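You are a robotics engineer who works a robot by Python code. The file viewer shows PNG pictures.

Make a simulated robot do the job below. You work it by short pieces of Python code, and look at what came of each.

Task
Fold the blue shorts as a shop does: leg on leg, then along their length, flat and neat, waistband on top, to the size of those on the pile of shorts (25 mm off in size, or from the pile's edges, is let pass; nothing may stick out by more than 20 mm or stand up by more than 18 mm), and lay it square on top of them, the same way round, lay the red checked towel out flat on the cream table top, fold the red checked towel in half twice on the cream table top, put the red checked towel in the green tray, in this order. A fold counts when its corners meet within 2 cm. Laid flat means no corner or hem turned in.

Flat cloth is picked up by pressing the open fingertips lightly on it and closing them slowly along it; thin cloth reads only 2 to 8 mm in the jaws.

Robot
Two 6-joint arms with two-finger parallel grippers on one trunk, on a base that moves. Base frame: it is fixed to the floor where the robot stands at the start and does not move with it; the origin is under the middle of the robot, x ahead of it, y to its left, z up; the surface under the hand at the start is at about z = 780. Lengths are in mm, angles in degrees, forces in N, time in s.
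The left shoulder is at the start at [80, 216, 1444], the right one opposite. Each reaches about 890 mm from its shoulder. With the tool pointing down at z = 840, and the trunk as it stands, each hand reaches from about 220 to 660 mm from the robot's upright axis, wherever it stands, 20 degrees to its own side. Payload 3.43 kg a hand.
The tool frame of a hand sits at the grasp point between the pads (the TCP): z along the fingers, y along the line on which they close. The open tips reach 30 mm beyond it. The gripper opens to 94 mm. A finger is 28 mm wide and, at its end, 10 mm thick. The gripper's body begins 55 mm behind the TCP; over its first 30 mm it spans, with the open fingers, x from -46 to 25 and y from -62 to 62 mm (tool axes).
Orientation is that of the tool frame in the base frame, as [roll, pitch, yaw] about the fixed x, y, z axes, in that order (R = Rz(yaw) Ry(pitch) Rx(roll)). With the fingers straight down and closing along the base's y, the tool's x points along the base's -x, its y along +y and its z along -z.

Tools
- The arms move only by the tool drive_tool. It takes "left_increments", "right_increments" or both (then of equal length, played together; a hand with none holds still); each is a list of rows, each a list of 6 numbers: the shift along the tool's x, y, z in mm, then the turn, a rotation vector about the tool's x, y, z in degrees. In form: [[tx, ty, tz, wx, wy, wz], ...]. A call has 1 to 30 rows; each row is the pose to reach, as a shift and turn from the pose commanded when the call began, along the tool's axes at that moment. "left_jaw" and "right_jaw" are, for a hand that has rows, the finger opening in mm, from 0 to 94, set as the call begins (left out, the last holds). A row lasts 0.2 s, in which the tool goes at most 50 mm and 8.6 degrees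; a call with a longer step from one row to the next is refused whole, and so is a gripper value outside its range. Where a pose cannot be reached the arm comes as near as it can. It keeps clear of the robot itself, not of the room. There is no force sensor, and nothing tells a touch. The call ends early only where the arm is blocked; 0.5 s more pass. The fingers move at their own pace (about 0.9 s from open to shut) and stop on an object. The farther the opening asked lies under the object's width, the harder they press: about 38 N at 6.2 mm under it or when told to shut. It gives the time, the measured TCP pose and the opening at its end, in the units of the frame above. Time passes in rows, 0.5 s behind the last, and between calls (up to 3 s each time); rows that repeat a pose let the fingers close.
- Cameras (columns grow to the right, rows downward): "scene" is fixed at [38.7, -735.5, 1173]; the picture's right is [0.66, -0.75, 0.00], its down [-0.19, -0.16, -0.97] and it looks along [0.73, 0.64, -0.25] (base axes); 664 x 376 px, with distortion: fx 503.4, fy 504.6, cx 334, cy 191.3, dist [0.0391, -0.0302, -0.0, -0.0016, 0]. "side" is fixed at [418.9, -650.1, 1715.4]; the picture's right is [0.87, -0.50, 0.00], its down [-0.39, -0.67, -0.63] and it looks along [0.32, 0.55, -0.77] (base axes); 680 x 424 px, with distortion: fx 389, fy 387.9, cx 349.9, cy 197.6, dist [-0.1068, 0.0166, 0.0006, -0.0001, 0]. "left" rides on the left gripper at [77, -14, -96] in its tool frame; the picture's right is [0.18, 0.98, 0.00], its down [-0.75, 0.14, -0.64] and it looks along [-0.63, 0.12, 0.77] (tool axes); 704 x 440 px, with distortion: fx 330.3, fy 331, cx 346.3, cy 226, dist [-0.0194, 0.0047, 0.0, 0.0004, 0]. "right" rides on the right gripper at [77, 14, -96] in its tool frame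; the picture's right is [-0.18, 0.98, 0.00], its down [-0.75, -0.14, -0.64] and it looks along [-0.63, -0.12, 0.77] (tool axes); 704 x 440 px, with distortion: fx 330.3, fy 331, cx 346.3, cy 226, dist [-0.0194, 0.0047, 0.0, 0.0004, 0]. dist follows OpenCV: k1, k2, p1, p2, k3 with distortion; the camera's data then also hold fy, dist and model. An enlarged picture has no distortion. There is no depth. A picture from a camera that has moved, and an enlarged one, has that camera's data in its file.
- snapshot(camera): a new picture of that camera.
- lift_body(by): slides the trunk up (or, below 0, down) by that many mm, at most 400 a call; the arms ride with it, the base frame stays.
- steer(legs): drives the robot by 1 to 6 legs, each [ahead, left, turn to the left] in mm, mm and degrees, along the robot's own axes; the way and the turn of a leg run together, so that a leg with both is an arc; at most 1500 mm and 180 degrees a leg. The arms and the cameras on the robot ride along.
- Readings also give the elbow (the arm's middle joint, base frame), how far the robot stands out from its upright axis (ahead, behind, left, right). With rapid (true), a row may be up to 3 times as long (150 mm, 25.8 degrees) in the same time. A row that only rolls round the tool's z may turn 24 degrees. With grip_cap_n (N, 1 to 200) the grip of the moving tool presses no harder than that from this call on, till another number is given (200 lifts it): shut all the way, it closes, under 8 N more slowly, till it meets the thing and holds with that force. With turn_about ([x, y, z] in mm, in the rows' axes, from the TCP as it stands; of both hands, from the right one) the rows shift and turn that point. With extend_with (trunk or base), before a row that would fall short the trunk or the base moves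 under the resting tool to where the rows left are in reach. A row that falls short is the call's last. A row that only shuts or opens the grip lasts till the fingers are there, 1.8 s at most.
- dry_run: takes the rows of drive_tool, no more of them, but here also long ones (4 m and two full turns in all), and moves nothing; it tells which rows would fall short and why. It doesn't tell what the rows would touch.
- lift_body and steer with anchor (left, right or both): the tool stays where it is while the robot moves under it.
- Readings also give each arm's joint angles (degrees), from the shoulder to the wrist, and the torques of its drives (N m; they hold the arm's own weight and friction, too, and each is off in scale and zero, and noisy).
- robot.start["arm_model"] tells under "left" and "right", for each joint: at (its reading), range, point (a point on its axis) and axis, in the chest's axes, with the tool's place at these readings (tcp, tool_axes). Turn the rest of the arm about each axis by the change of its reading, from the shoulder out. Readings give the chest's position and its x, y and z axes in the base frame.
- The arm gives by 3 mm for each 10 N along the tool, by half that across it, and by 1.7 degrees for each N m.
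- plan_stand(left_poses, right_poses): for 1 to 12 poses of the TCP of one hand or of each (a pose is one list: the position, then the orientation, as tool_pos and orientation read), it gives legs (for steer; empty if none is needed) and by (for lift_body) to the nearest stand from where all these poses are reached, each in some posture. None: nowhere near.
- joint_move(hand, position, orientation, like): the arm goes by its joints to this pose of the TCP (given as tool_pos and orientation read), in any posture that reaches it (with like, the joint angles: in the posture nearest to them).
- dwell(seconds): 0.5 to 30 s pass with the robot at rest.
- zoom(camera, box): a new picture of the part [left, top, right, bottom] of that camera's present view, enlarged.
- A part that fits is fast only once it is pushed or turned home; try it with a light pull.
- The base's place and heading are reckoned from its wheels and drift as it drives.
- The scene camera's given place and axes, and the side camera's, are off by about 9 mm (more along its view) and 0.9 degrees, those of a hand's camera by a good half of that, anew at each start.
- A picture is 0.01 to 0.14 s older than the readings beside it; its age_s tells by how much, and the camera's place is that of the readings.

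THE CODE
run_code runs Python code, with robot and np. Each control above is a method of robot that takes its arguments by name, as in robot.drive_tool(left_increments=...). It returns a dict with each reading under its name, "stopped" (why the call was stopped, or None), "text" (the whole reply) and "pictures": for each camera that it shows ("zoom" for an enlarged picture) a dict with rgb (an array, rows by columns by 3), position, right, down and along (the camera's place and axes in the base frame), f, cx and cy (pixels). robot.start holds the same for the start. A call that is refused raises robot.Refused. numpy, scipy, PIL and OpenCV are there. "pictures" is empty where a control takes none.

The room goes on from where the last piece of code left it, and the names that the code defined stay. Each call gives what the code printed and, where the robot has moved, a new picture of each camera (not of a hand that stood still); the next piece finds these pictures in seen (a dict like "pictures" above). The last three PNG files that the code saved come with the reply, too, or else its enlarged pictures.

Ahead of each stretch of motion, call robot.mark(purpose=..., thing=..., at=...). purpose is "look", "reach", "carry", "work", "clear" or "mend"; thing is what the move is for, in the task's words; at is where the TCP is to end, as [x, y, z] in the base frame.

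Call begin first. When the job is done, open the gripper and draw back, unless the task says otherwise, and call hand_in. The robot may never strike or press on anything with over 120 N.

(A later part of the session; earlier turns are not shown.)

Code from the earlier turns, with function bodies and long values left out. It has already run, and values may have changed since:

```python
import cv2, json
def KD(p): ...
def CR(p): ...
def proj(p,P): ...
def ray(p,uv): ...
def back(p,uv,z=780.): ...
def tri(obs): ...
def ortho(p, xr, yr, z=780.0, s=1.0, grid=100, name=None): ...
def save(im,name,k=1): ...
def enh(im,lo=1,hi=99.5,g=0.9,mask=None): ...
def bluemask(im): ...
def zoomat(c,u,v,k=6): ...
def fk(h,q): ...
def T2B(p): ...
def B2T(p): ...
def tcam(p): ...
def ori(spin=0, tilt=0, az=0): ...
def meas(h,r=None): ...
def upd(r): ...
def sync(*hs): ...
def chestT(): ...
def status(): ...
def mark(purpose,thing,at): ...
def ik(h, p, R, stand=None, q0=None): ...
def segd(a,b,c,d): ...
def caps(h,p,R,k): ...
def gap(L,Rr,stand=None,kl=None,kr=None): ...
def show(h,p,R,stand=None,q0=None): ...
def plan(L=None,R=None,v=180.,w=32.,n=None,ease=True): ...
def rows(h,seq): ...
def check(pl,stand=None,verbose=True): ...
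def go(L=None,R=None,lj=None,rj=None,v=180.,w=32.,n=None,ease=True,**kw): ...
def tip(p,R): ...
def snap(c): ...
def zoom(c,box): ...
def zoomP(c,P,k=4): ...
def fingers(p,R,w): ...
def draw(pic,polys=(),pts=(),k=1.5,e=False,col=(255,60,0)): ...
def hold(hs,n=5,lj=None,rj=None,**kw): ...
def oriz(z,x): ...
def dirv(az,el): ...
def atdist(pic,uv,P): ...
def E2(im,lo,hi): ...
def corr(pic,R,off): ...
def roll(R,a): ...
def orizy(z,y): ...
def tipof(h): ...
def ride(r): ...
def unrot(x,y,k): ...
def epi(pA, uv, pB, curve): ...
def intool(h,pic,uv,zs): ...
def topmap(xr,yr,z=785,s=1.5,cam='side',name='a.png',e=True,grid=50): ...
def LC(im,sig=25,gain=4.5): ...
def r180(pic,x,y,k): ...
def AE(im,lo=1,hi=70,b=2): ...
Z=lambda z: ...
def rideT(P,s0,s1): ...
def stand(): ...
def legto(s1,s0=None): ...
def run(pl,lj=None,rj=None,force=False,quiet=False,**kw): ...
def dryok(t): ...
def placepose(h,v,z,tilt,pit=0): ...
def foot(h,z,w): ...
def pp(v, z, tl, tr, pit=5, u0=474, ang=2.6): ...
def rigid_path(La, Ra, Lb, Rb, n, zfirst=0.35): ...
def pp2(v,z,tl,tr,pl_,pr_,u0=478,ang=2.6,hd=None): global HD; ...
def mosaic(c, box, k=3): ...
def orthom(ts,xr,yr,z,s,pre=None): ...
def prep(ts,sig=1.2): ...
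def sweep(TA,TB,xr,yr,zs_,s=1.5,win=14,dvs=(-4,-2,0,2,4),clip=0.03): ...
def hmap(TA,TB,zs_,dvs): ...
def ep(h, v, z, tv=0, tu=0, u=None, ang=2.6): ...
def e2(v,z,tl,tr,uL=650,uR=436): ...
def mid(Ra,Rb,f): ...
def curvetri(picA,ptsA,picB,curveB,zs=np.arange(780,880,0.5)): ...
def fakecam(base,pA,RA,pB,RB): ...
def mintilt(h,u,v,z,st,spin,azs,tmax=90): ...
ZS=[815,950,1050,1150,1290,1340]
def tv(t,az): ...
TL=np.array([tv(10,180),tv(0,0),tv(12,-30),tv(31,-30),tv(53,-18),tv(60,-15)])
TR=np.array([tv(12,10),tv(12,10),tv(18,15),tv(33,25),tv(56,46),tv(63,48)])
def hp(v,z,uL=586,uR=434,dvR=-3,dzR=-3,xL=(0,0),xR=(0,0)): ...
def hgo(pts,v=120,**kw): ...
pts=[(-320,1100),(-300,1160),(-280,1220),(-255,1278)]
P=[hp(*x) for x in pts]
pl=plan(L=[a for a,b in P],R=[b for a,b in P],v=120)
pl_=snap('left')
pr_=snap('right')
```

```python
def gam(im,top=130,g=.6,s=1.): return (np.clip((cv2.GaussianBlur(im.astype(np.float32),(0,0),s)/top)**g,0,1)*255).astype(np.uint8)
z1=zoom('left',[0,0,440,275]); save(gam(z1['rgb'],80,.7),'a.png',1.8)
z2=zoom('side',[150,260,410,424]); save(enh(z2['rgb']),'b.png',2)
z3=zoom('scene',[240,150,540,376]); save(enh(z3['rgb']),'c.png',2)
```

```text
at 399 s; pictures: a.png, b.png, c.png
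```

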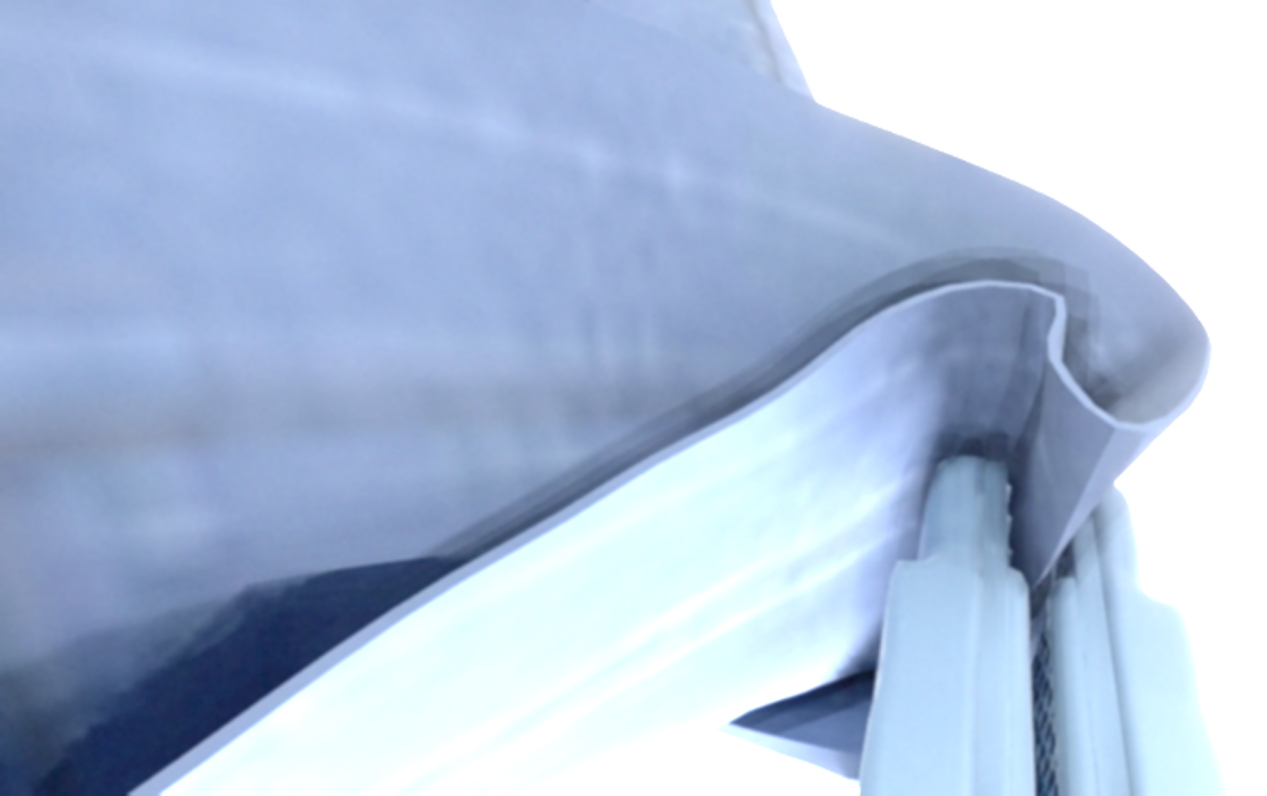

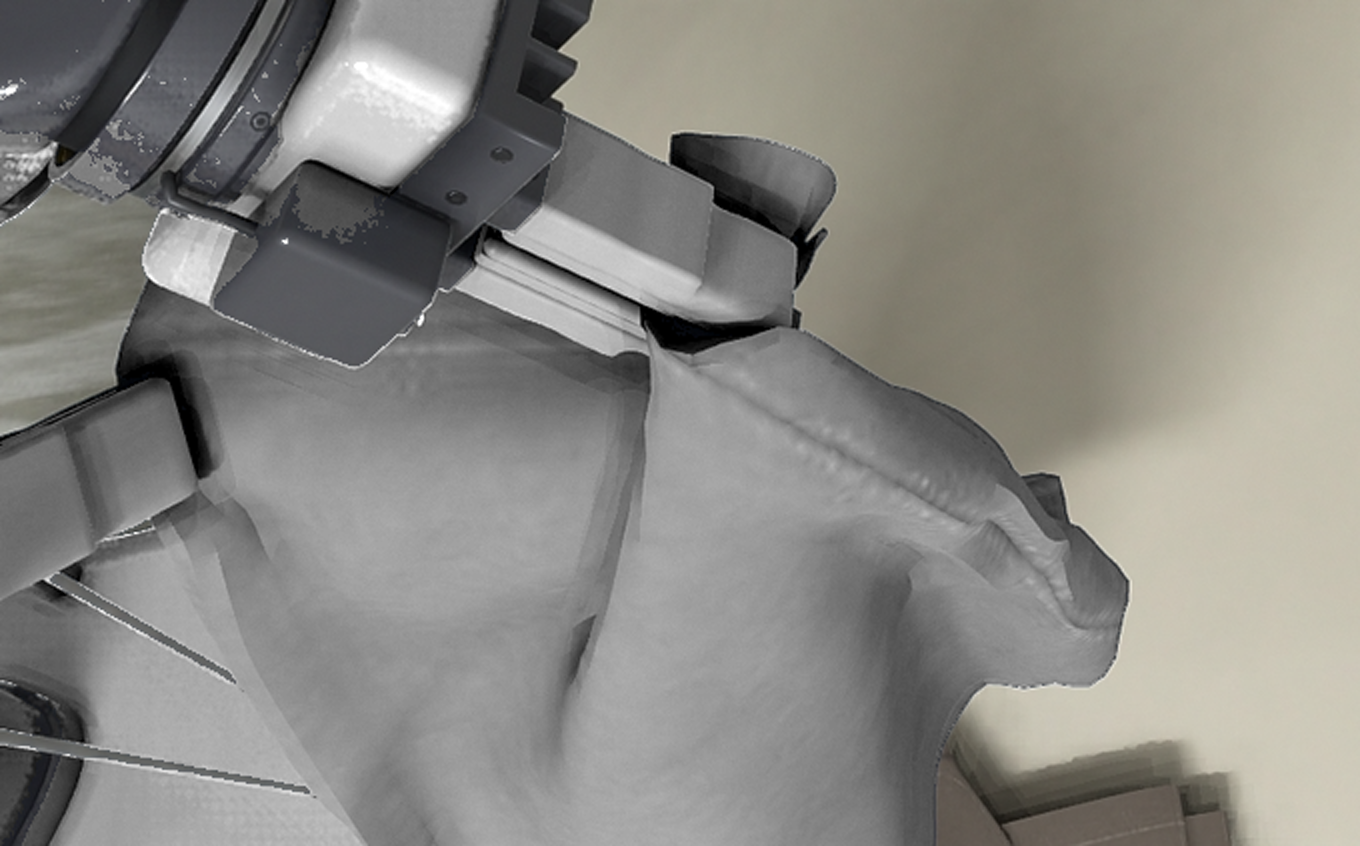

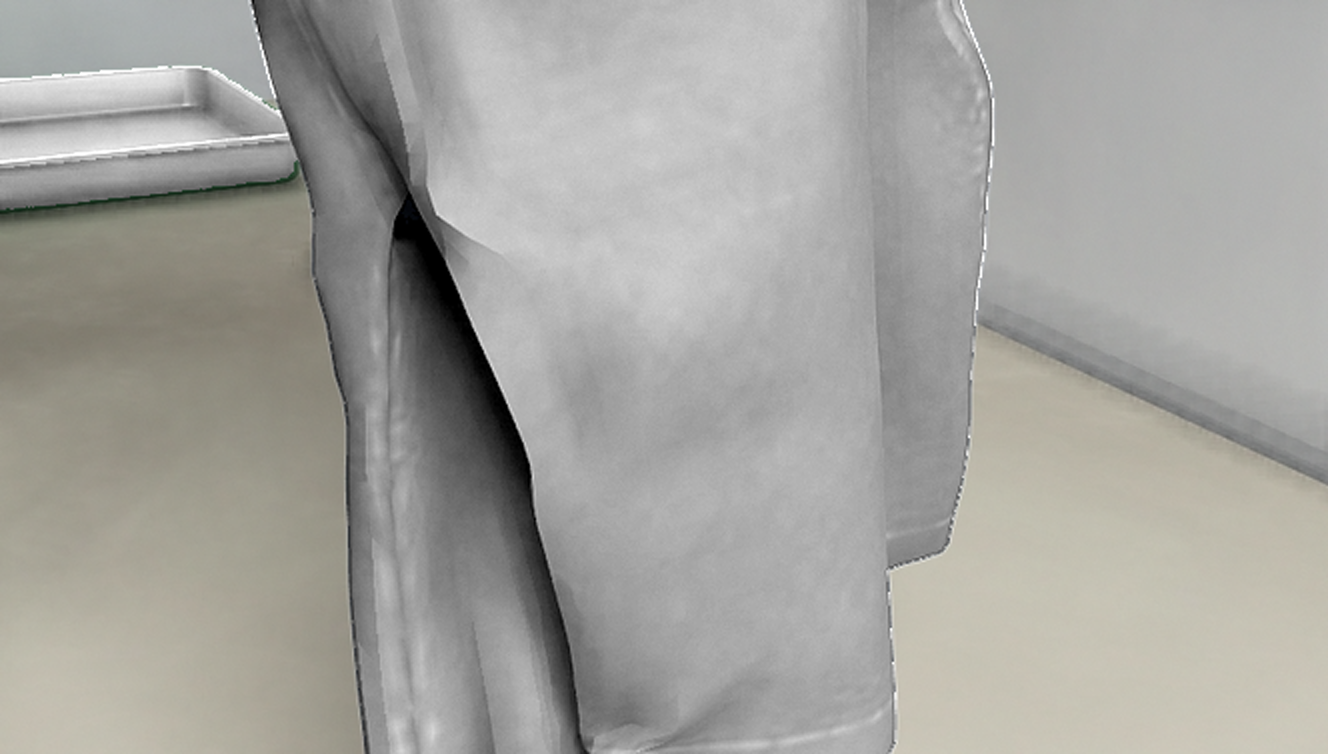

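```python
s0_=stand();print(s0_)
DV=250
mark('carry','blue shorts',hp(-290,1050)[0][0])
ride(robot.steer(legs=[legto((32,-195+DV,1503,-25.2))]));sync();status()
pts=[(-340+DV,1215),(-440+DV,1135),(-545+DV,1050)]
for x in pts:
    a,b=hp(*x);show('left',*a);show('right',*b);print(gap(a,b))
save(enh(snap('scene')['rgb']),'s.png',2)
```

```text
(np.float64(32.580009420265526), np.float64(-195.42544099010092), np.float64(1502.6), np.float64(-25.212563240797333))
left [ 558.7  -17.2 1289.5] err [0. 0. 0.] ang 0.0 w 7.2 q [-13.1, 11.3, 0.0, 142.7, -14.8, -106.2, -62.0]
right [ 416.2  -43.7 1281.5] err [0. 0. 0.] ang 0.0 w 2.7 q [-30.3, 10.0, 0.0, 140.0, 30.1, -102.9, -64.6]
chest [  28.7   48.9 1503.4] hdg -25.4 t 401.4 stopped None
left [ 568.  -82. 1238.] q [ -18.   14.    0.  128.  -14. -103.  -54.] margin 12(j6) D 364 elbow z 1162 OK
right [ 418. -105. 1234.] q [ -23.    7.    0.  137.   27. -107.  -75.] margin 8(j6) D 322 elbow z 1149 OK
28.594809629781764
left [ 574. -183. 1161.] q [-24.  23.   0. 103.  -9. -99. -44.] margin 16(j6) D 482 elbow z 1185 OK
right [ 420. -199. 1158.] q [ -14.    4.    0.  129.   18. -106.  -92.] margin 9(j6) D 364 elbow z 1145 OK
24.693126652297593
left [ 581. -292. 1079.] q [-28.  43.   0.  56.  -5. -88. -36.] margin 27(j6) D 635 elbow z 1265 OK
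right [ 425. -300. 1076.] q [  -4.    8.    0.  111.   11. -104. -107.] margin 11(j6) D 447 elbow z 1149 OK
14.24795731743447
at 402 s; pictures: scene, right, left, side, s.png
```

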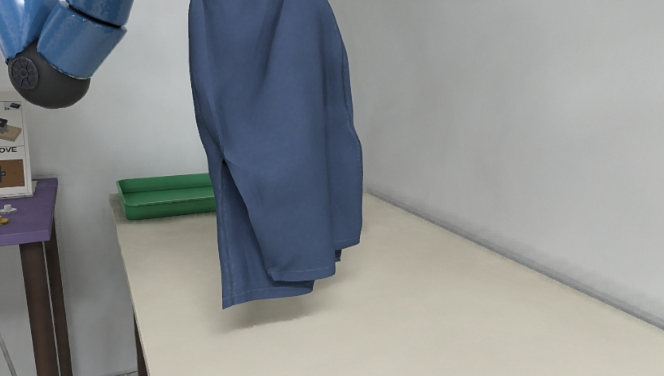

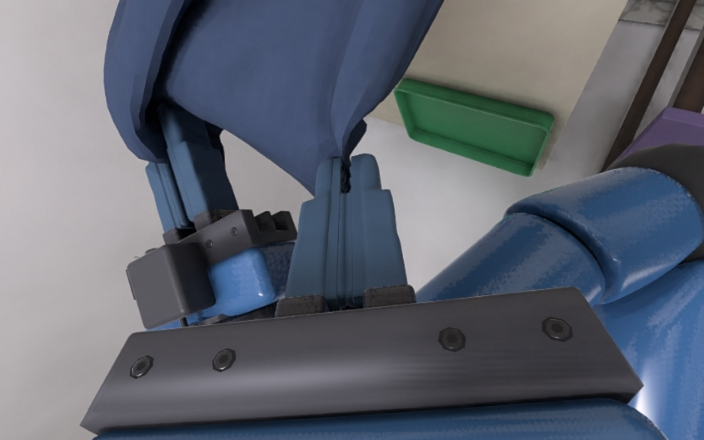

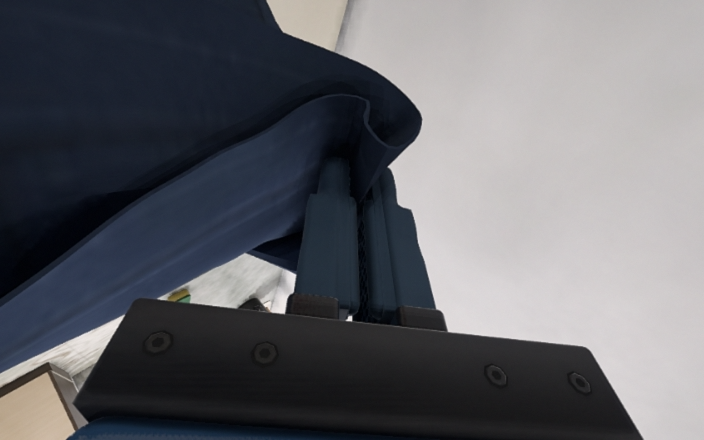

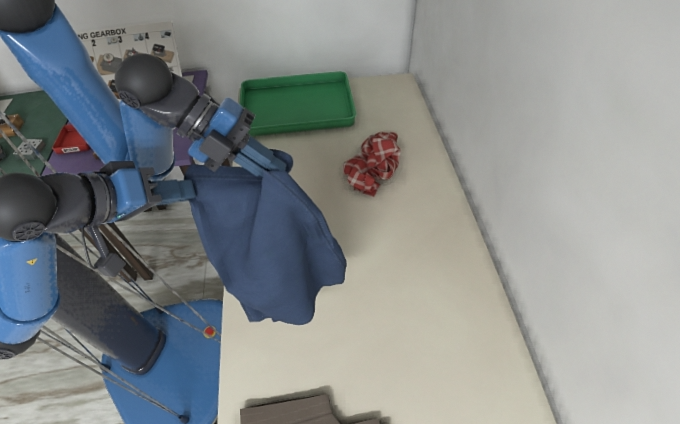

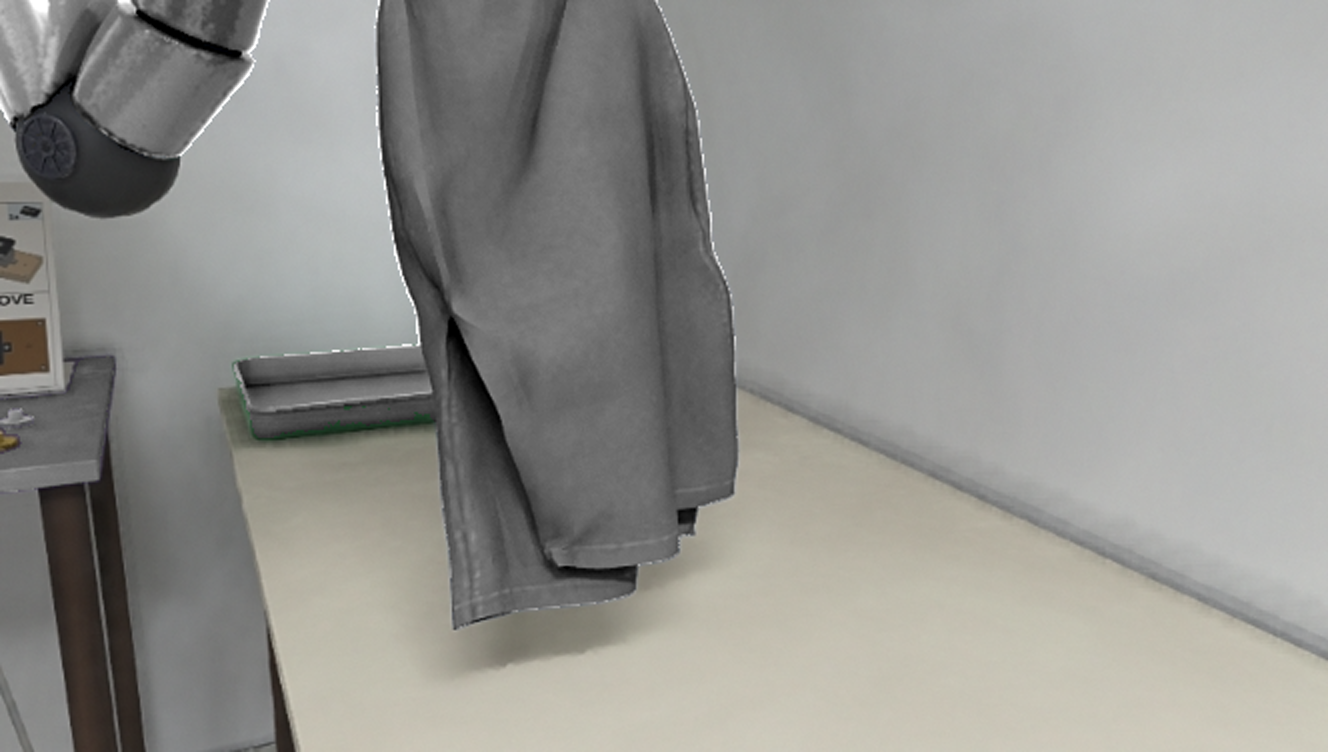

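```python
sc=snap('scene'); z2=zoom('side',[150,130,400,335]); save(enh(z2['rgb']),'b.png',2.2)
z3=zoom('scene',[170,130,400,320]); save(enh(z3['rgb']),'c.png',2)
def atv(pic,uv,v0):
    a=back(pic,uv,800);b=back(pic,uv,900);t=(v0-a[1])/(b[1]-a[1]);return (a+t*(b-a)).round()
for nm,uv in (('crotch',(452,315)),('B in',(456,628)),('A in',(550,565)),('A out',(734,494)),('B out',(694,534)),('A belly',(678,555)),('B belly',(636,597))):
    print(nm,[atv(sc,np.array(uv)/2,v_) for v_ in (-120,-80,-40,0)])
```

```text
crotch [array([ 452., -120., 1071.]), array([ 462.,  -80., 1063.]), array([ 473.,  -40., 1056.]), array([ 483.,    0., 1048.])]
B in [array([ 445., -120.,  882.]), array([454., -80., 861.]), array([464., -40., 839.]), array([474.,   0., 818.])]
A in [array([ 505., -120.,  910.]), array([519., -80., 891.]), array([533., -40., 871.]), array([547.,   0., 852.])]
A out [array([ 636., -120.,  934.]), array([659., -80., 917.]), array([683., -40., 899.]), array([707.,   0., 882.])]
B out [array([ 606., -120.,  911.]), array([627., -80., 892.]), array([649., -40., 873.]), array([670.,   0., 854.])]
A belly [array([ 594., -120.,  899.]), array([614., -80., 879.]), array([635., -40., 859.]), array([656.,   0., 839.])]
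B belly [array([ 563., -120.,  875.]), array([581., -80., 854.]), array([600., -40., 832.]), array([618.,   0., 810.])]
at 407 s; pictures: b.png, c.png
```

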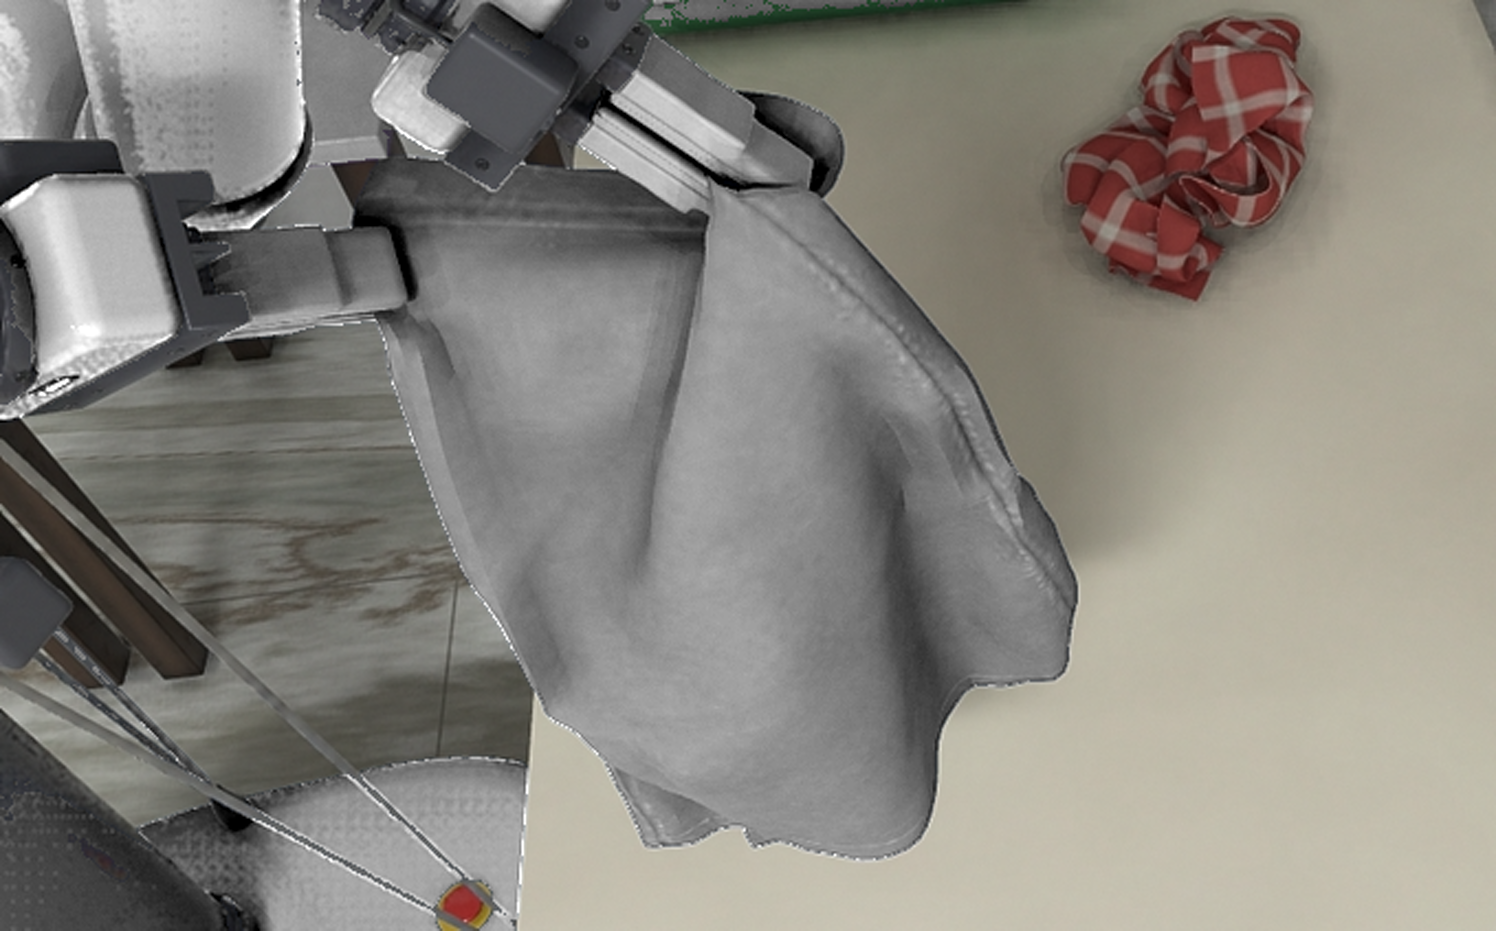

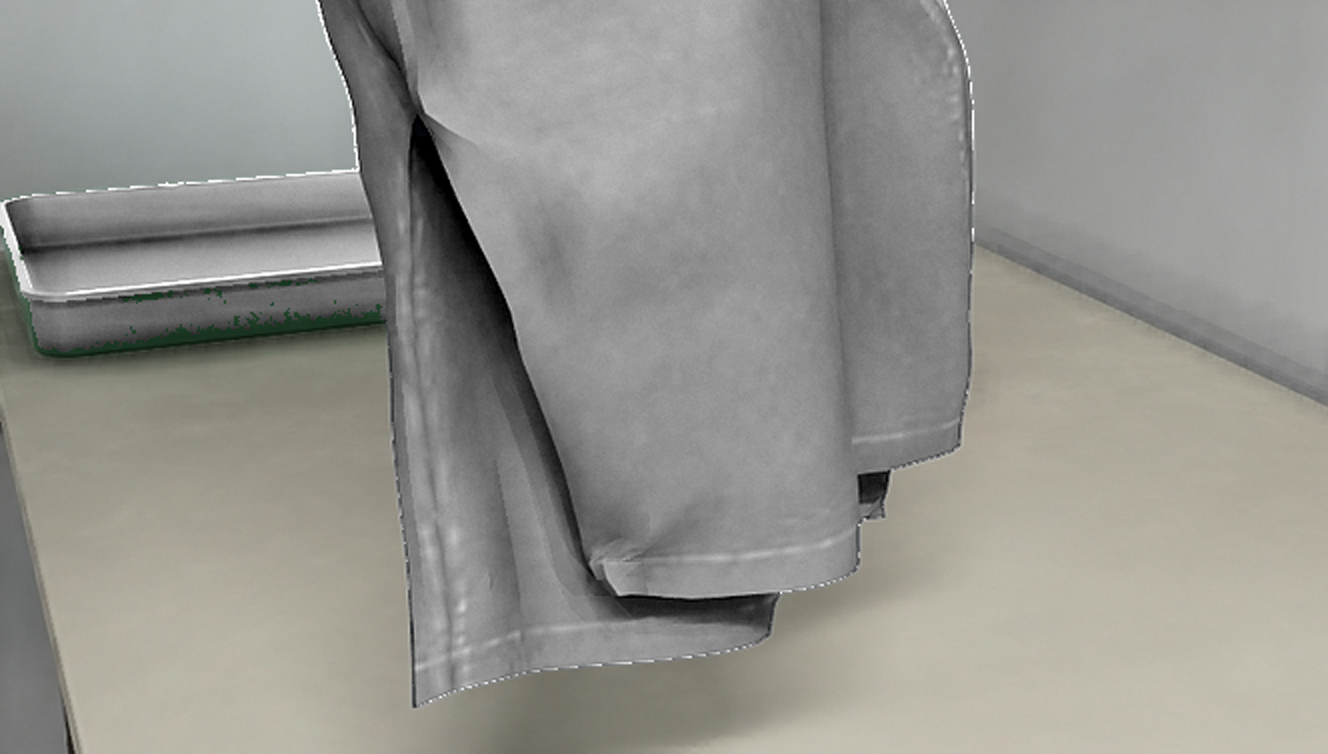

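```python
for nm,a,b in (('B in',(645,845),(413,708)),('A in',(752,847),(618,595)),('A out',(1065,678),(960,447)),('A hip kink',(1018,478),(940,0))):
    print(nm,tri([(z2,np.array(a)/2.2),(z3,np.array(b)/2)]))
z4_=zoom('scene',[240,235,350,305]); save(enh(z4_['rgb']),'c.png',2)
print(tipof('left'),tipof('right'))
```

```text
B in (array([449.9, -78.9, 867.6]), [2.8, 2.8])
A in (array([ 510.8, -103.8,  904.9]), [1.8, 1.8])
A out (array([674.6, -35.8, 905.9]), [1.7, 1.7])
A hip kink (array([ 662. ,  -27.4, 1079.5]), [4.3, 4.3])
[ 579.9  -24.7 1269.7] [ 433.4  -27.5 1263. ]
at 408 s; pictures: c.png
```

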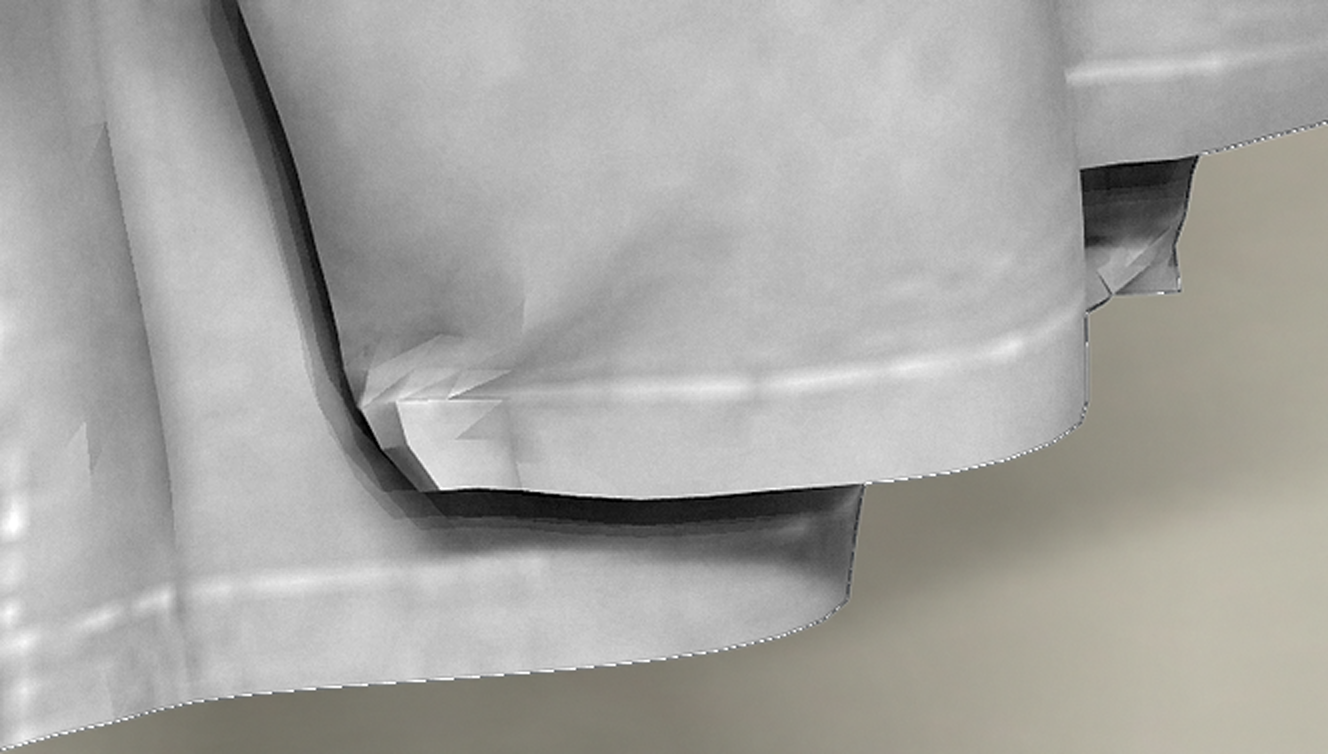

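```python
a_=zoomat('scene',228,158,6); b_=zoomat('scene',352,125,6); c_=zoomP('side',[662,-27,1079],6)
save(LC(a_['rgb']) if False else enh(a_['rgb']),'a.png',2); save(enh(b_['rgb']),'b.png',2); save(enh(c_['rgb']),'c.png',2)
```

```text
at 408 s; pictures: a.png, b.png, c.png
```

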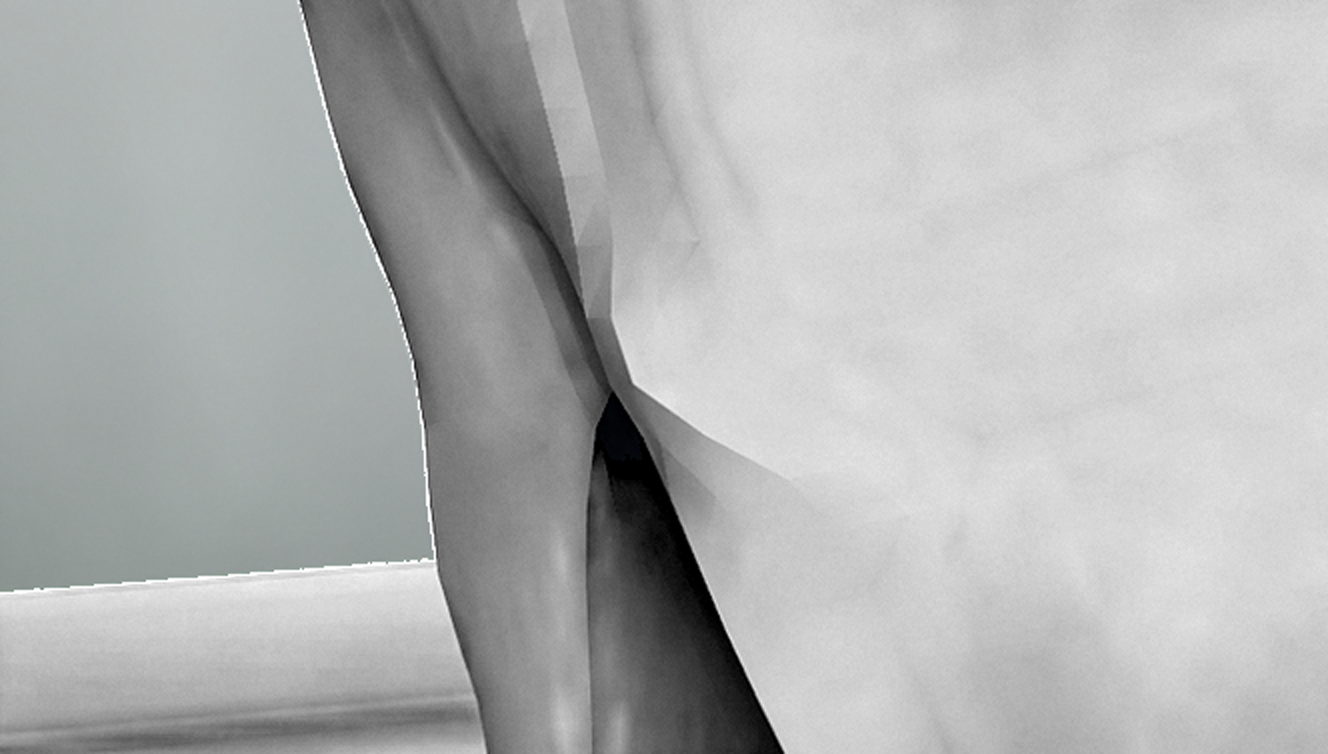

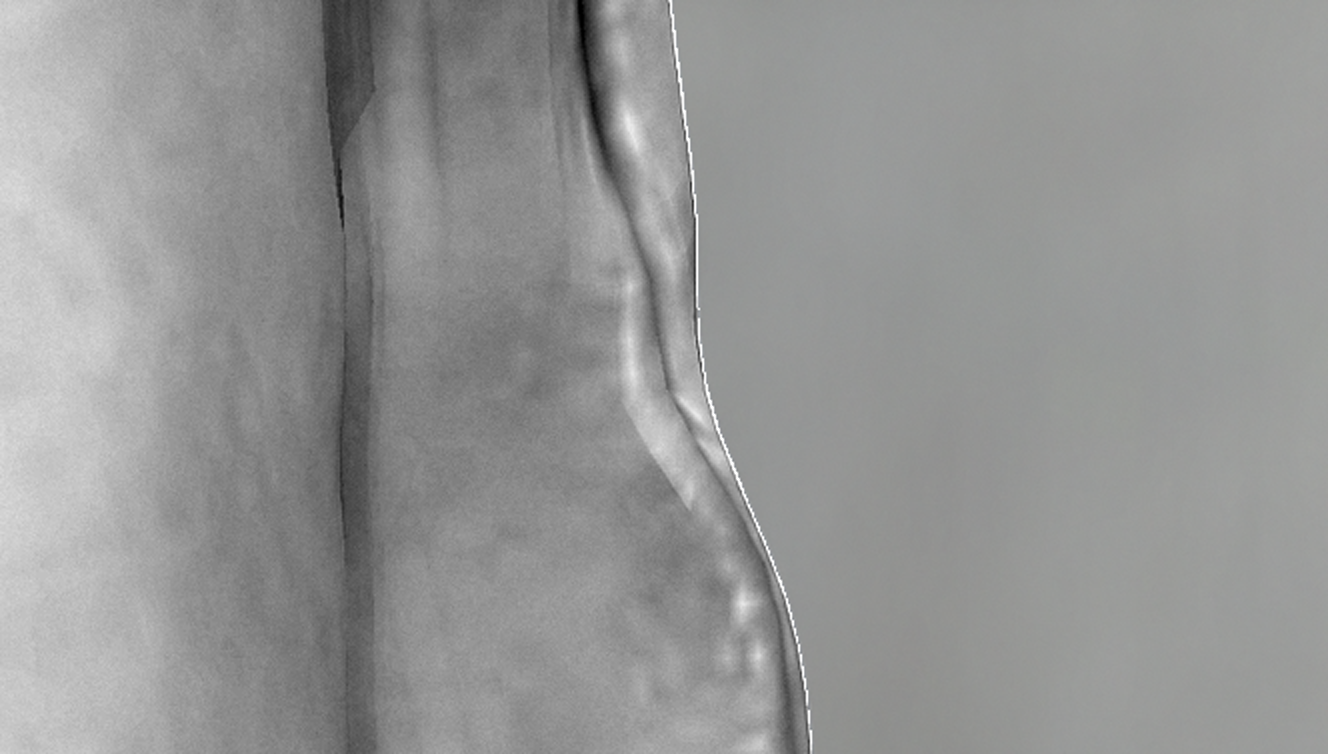

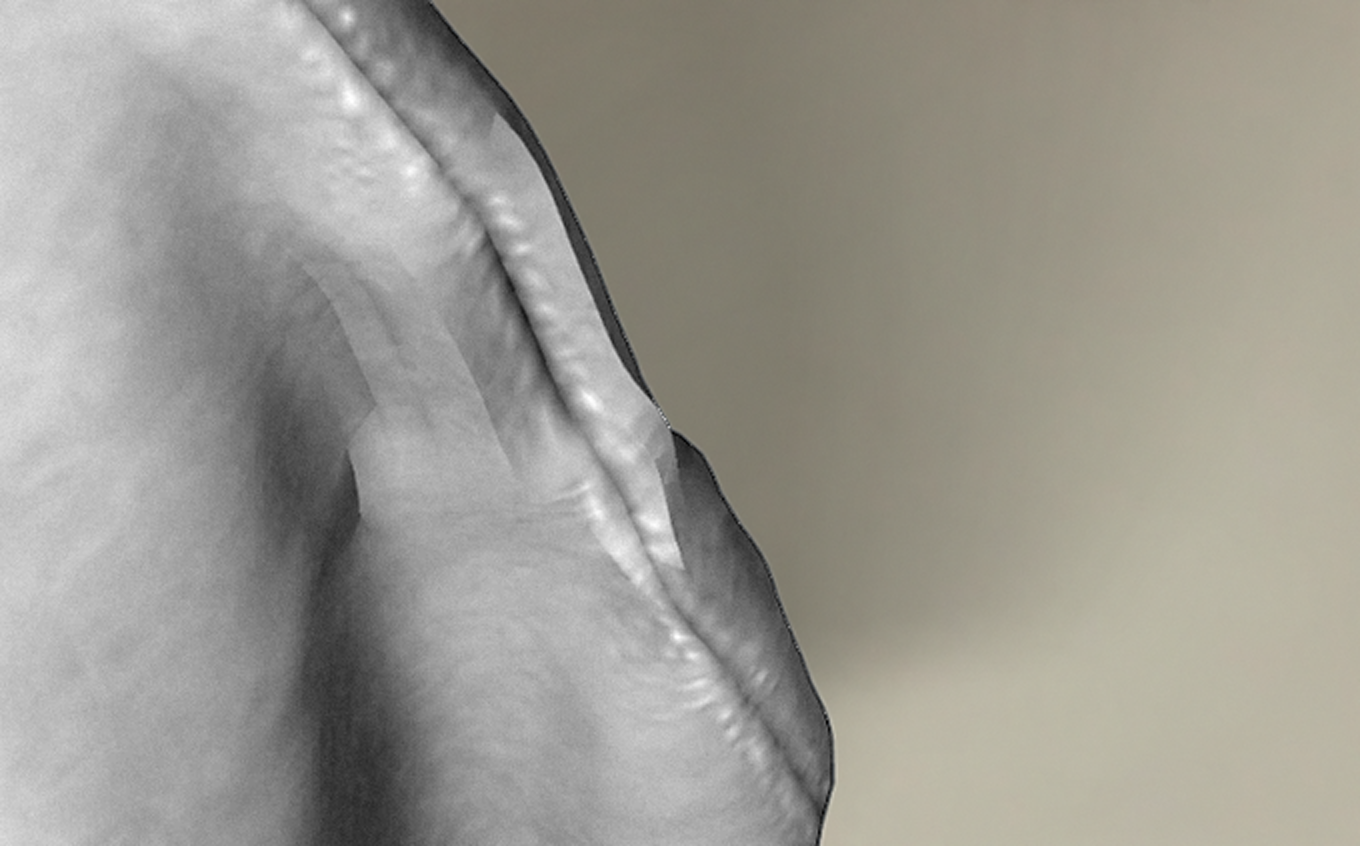

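```python
mark('carry','blue shorts',hp(-295,1045)[0][0])
hgo([(-340+DV,1222),(-440+DV,1140),(-545+DV,1045)],v=120)
z3=zoom('scene',[170,150,530,376]); save(enh(z3['rgb']),'c.png',2)
zz=topmap((380,760),(-300,60),z=790,s=2.5,name='a.png')
```

```text
left rows 16 margin 7 (j4 row 0) Dmax 639 elbow zmin 1157 dq 9 q end [-28.  44.   0.  54.  -5. -88. -36.]
right rows 16 margin 7 (j6 row 5) Dmax 450 elbow zmin 1145 dq 3 q end [  -4.    8.    0.  111.   10. -103. -107.]
arm gap 14 row 15
left [ 579.8 -289.8 1074.3] err [-1.1  2.2 -0.1] ang 0.3 w 6.9 q [-28.4, 43.5, 0.0, 54.9, -4.6, -88.1, -36.6]
right [ 425.3 -300.1 1070.3] err [ 0.1  0.2 -0.3] ang 0.5 w 2.5 q [-4.2, 7.4, 0.0, 110.9, 10.8, -103.3, -107.1]
chest [  29.4   49.5 1503.3] hdg -25.4 t 411.2 stopped None
at 412 s; pictures: scene, right, left, side, c.png, a.png
```

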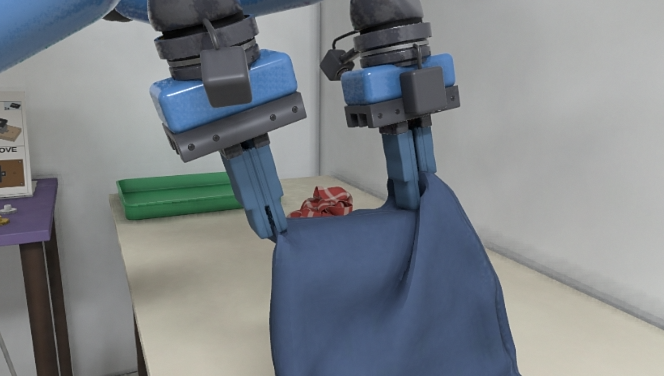

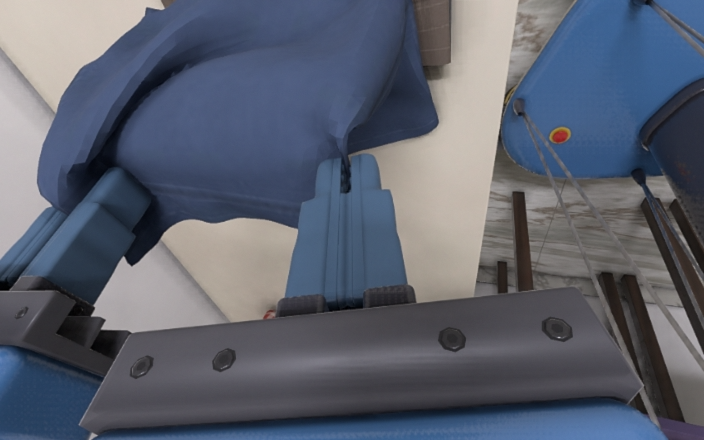

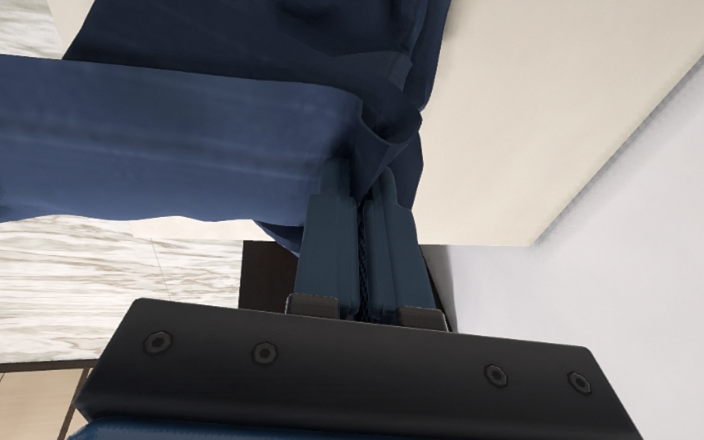

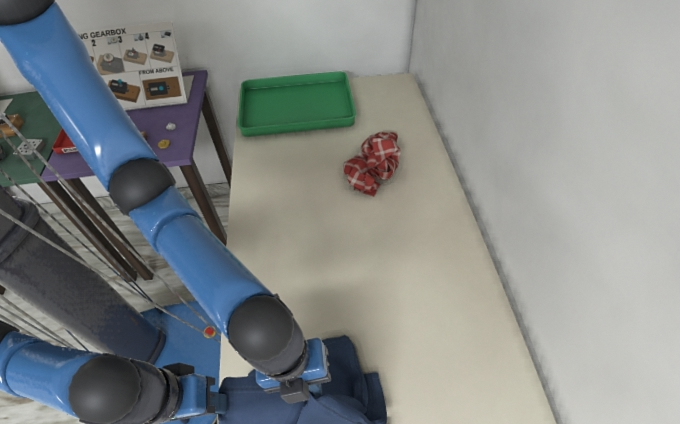

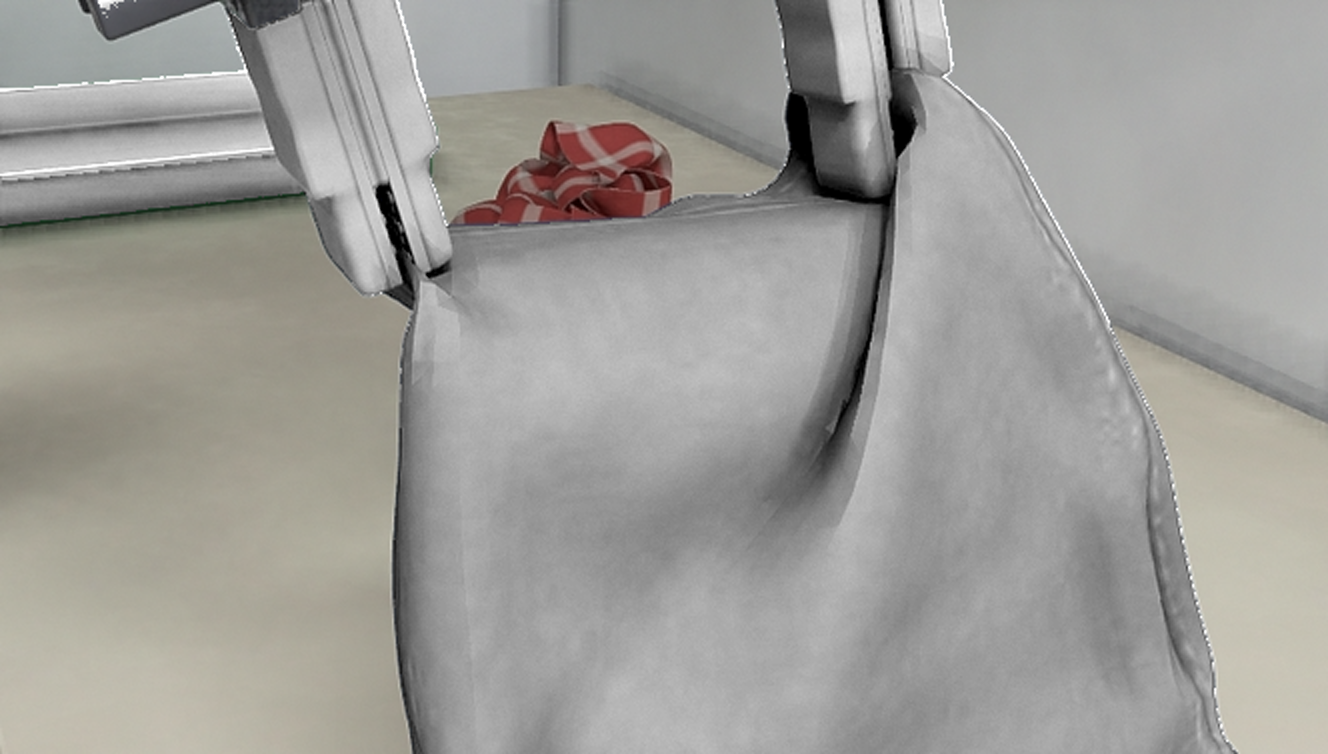

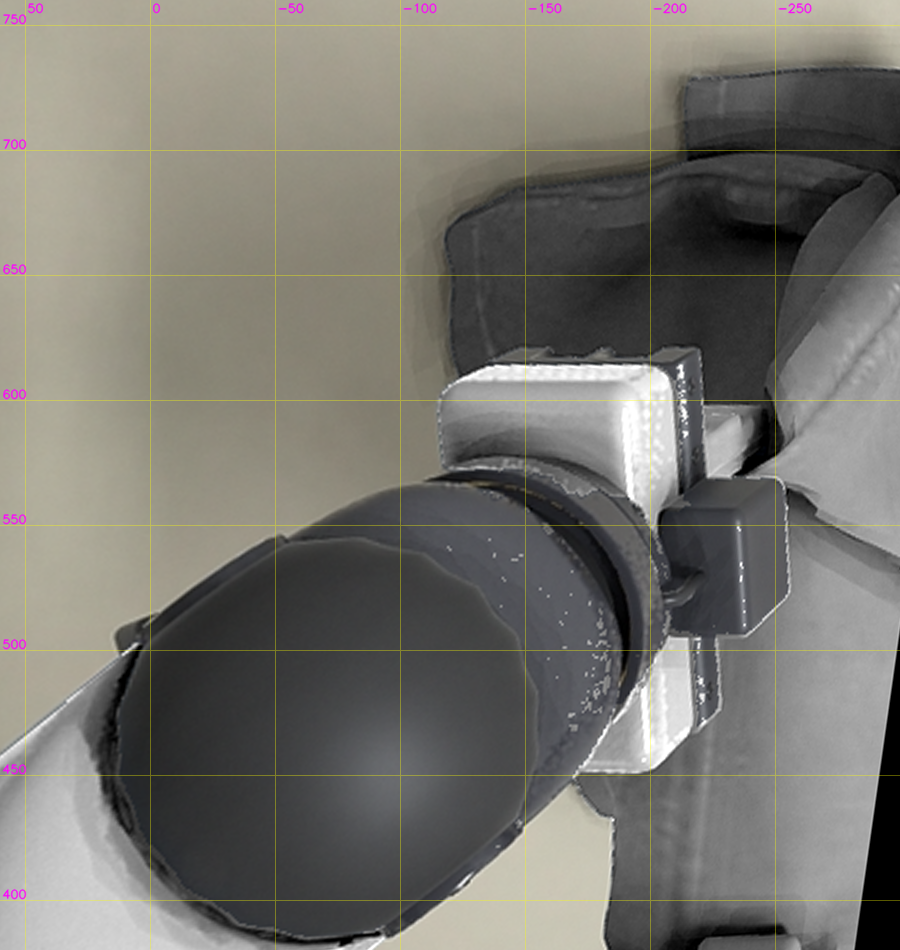

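```python
mark('carry','blue shorts',[586,-445,1075])
ride(robot.steer(legs=[legto((31,-100,1503,-25.3))]));sync();status()
zz=topmap((380,760),(-380,-100),z=810,s=2.5,name='a.png')
pr_=snap('right');save(enh(pr_['rgb']),'r.png',1.8);pl_=snap('left');save(enh(pl_['rgb']),'l.png',1.8)
```

```text
left [ 581.1 -442.5 1072.3] err [0. 0. 0.] ang 0.0 w 6.9 q [-28.4, 43.5, 0.0, 54.9, -4.5, -88.1, -36.5]
right [ 427.  -451.1 1070.2] err [0. 0. 0.] ang 0.0 w 2.5 q [-4.2, 7.4, 0.0, 110.9, 10.9, -103.3, -107.2]
chest [  31.7 -102.  1503.5] hdg -25.4 t 413.6 stopped None
at 414 s; pictures: scene, right, left, side, a.png, r.png, l.png
```

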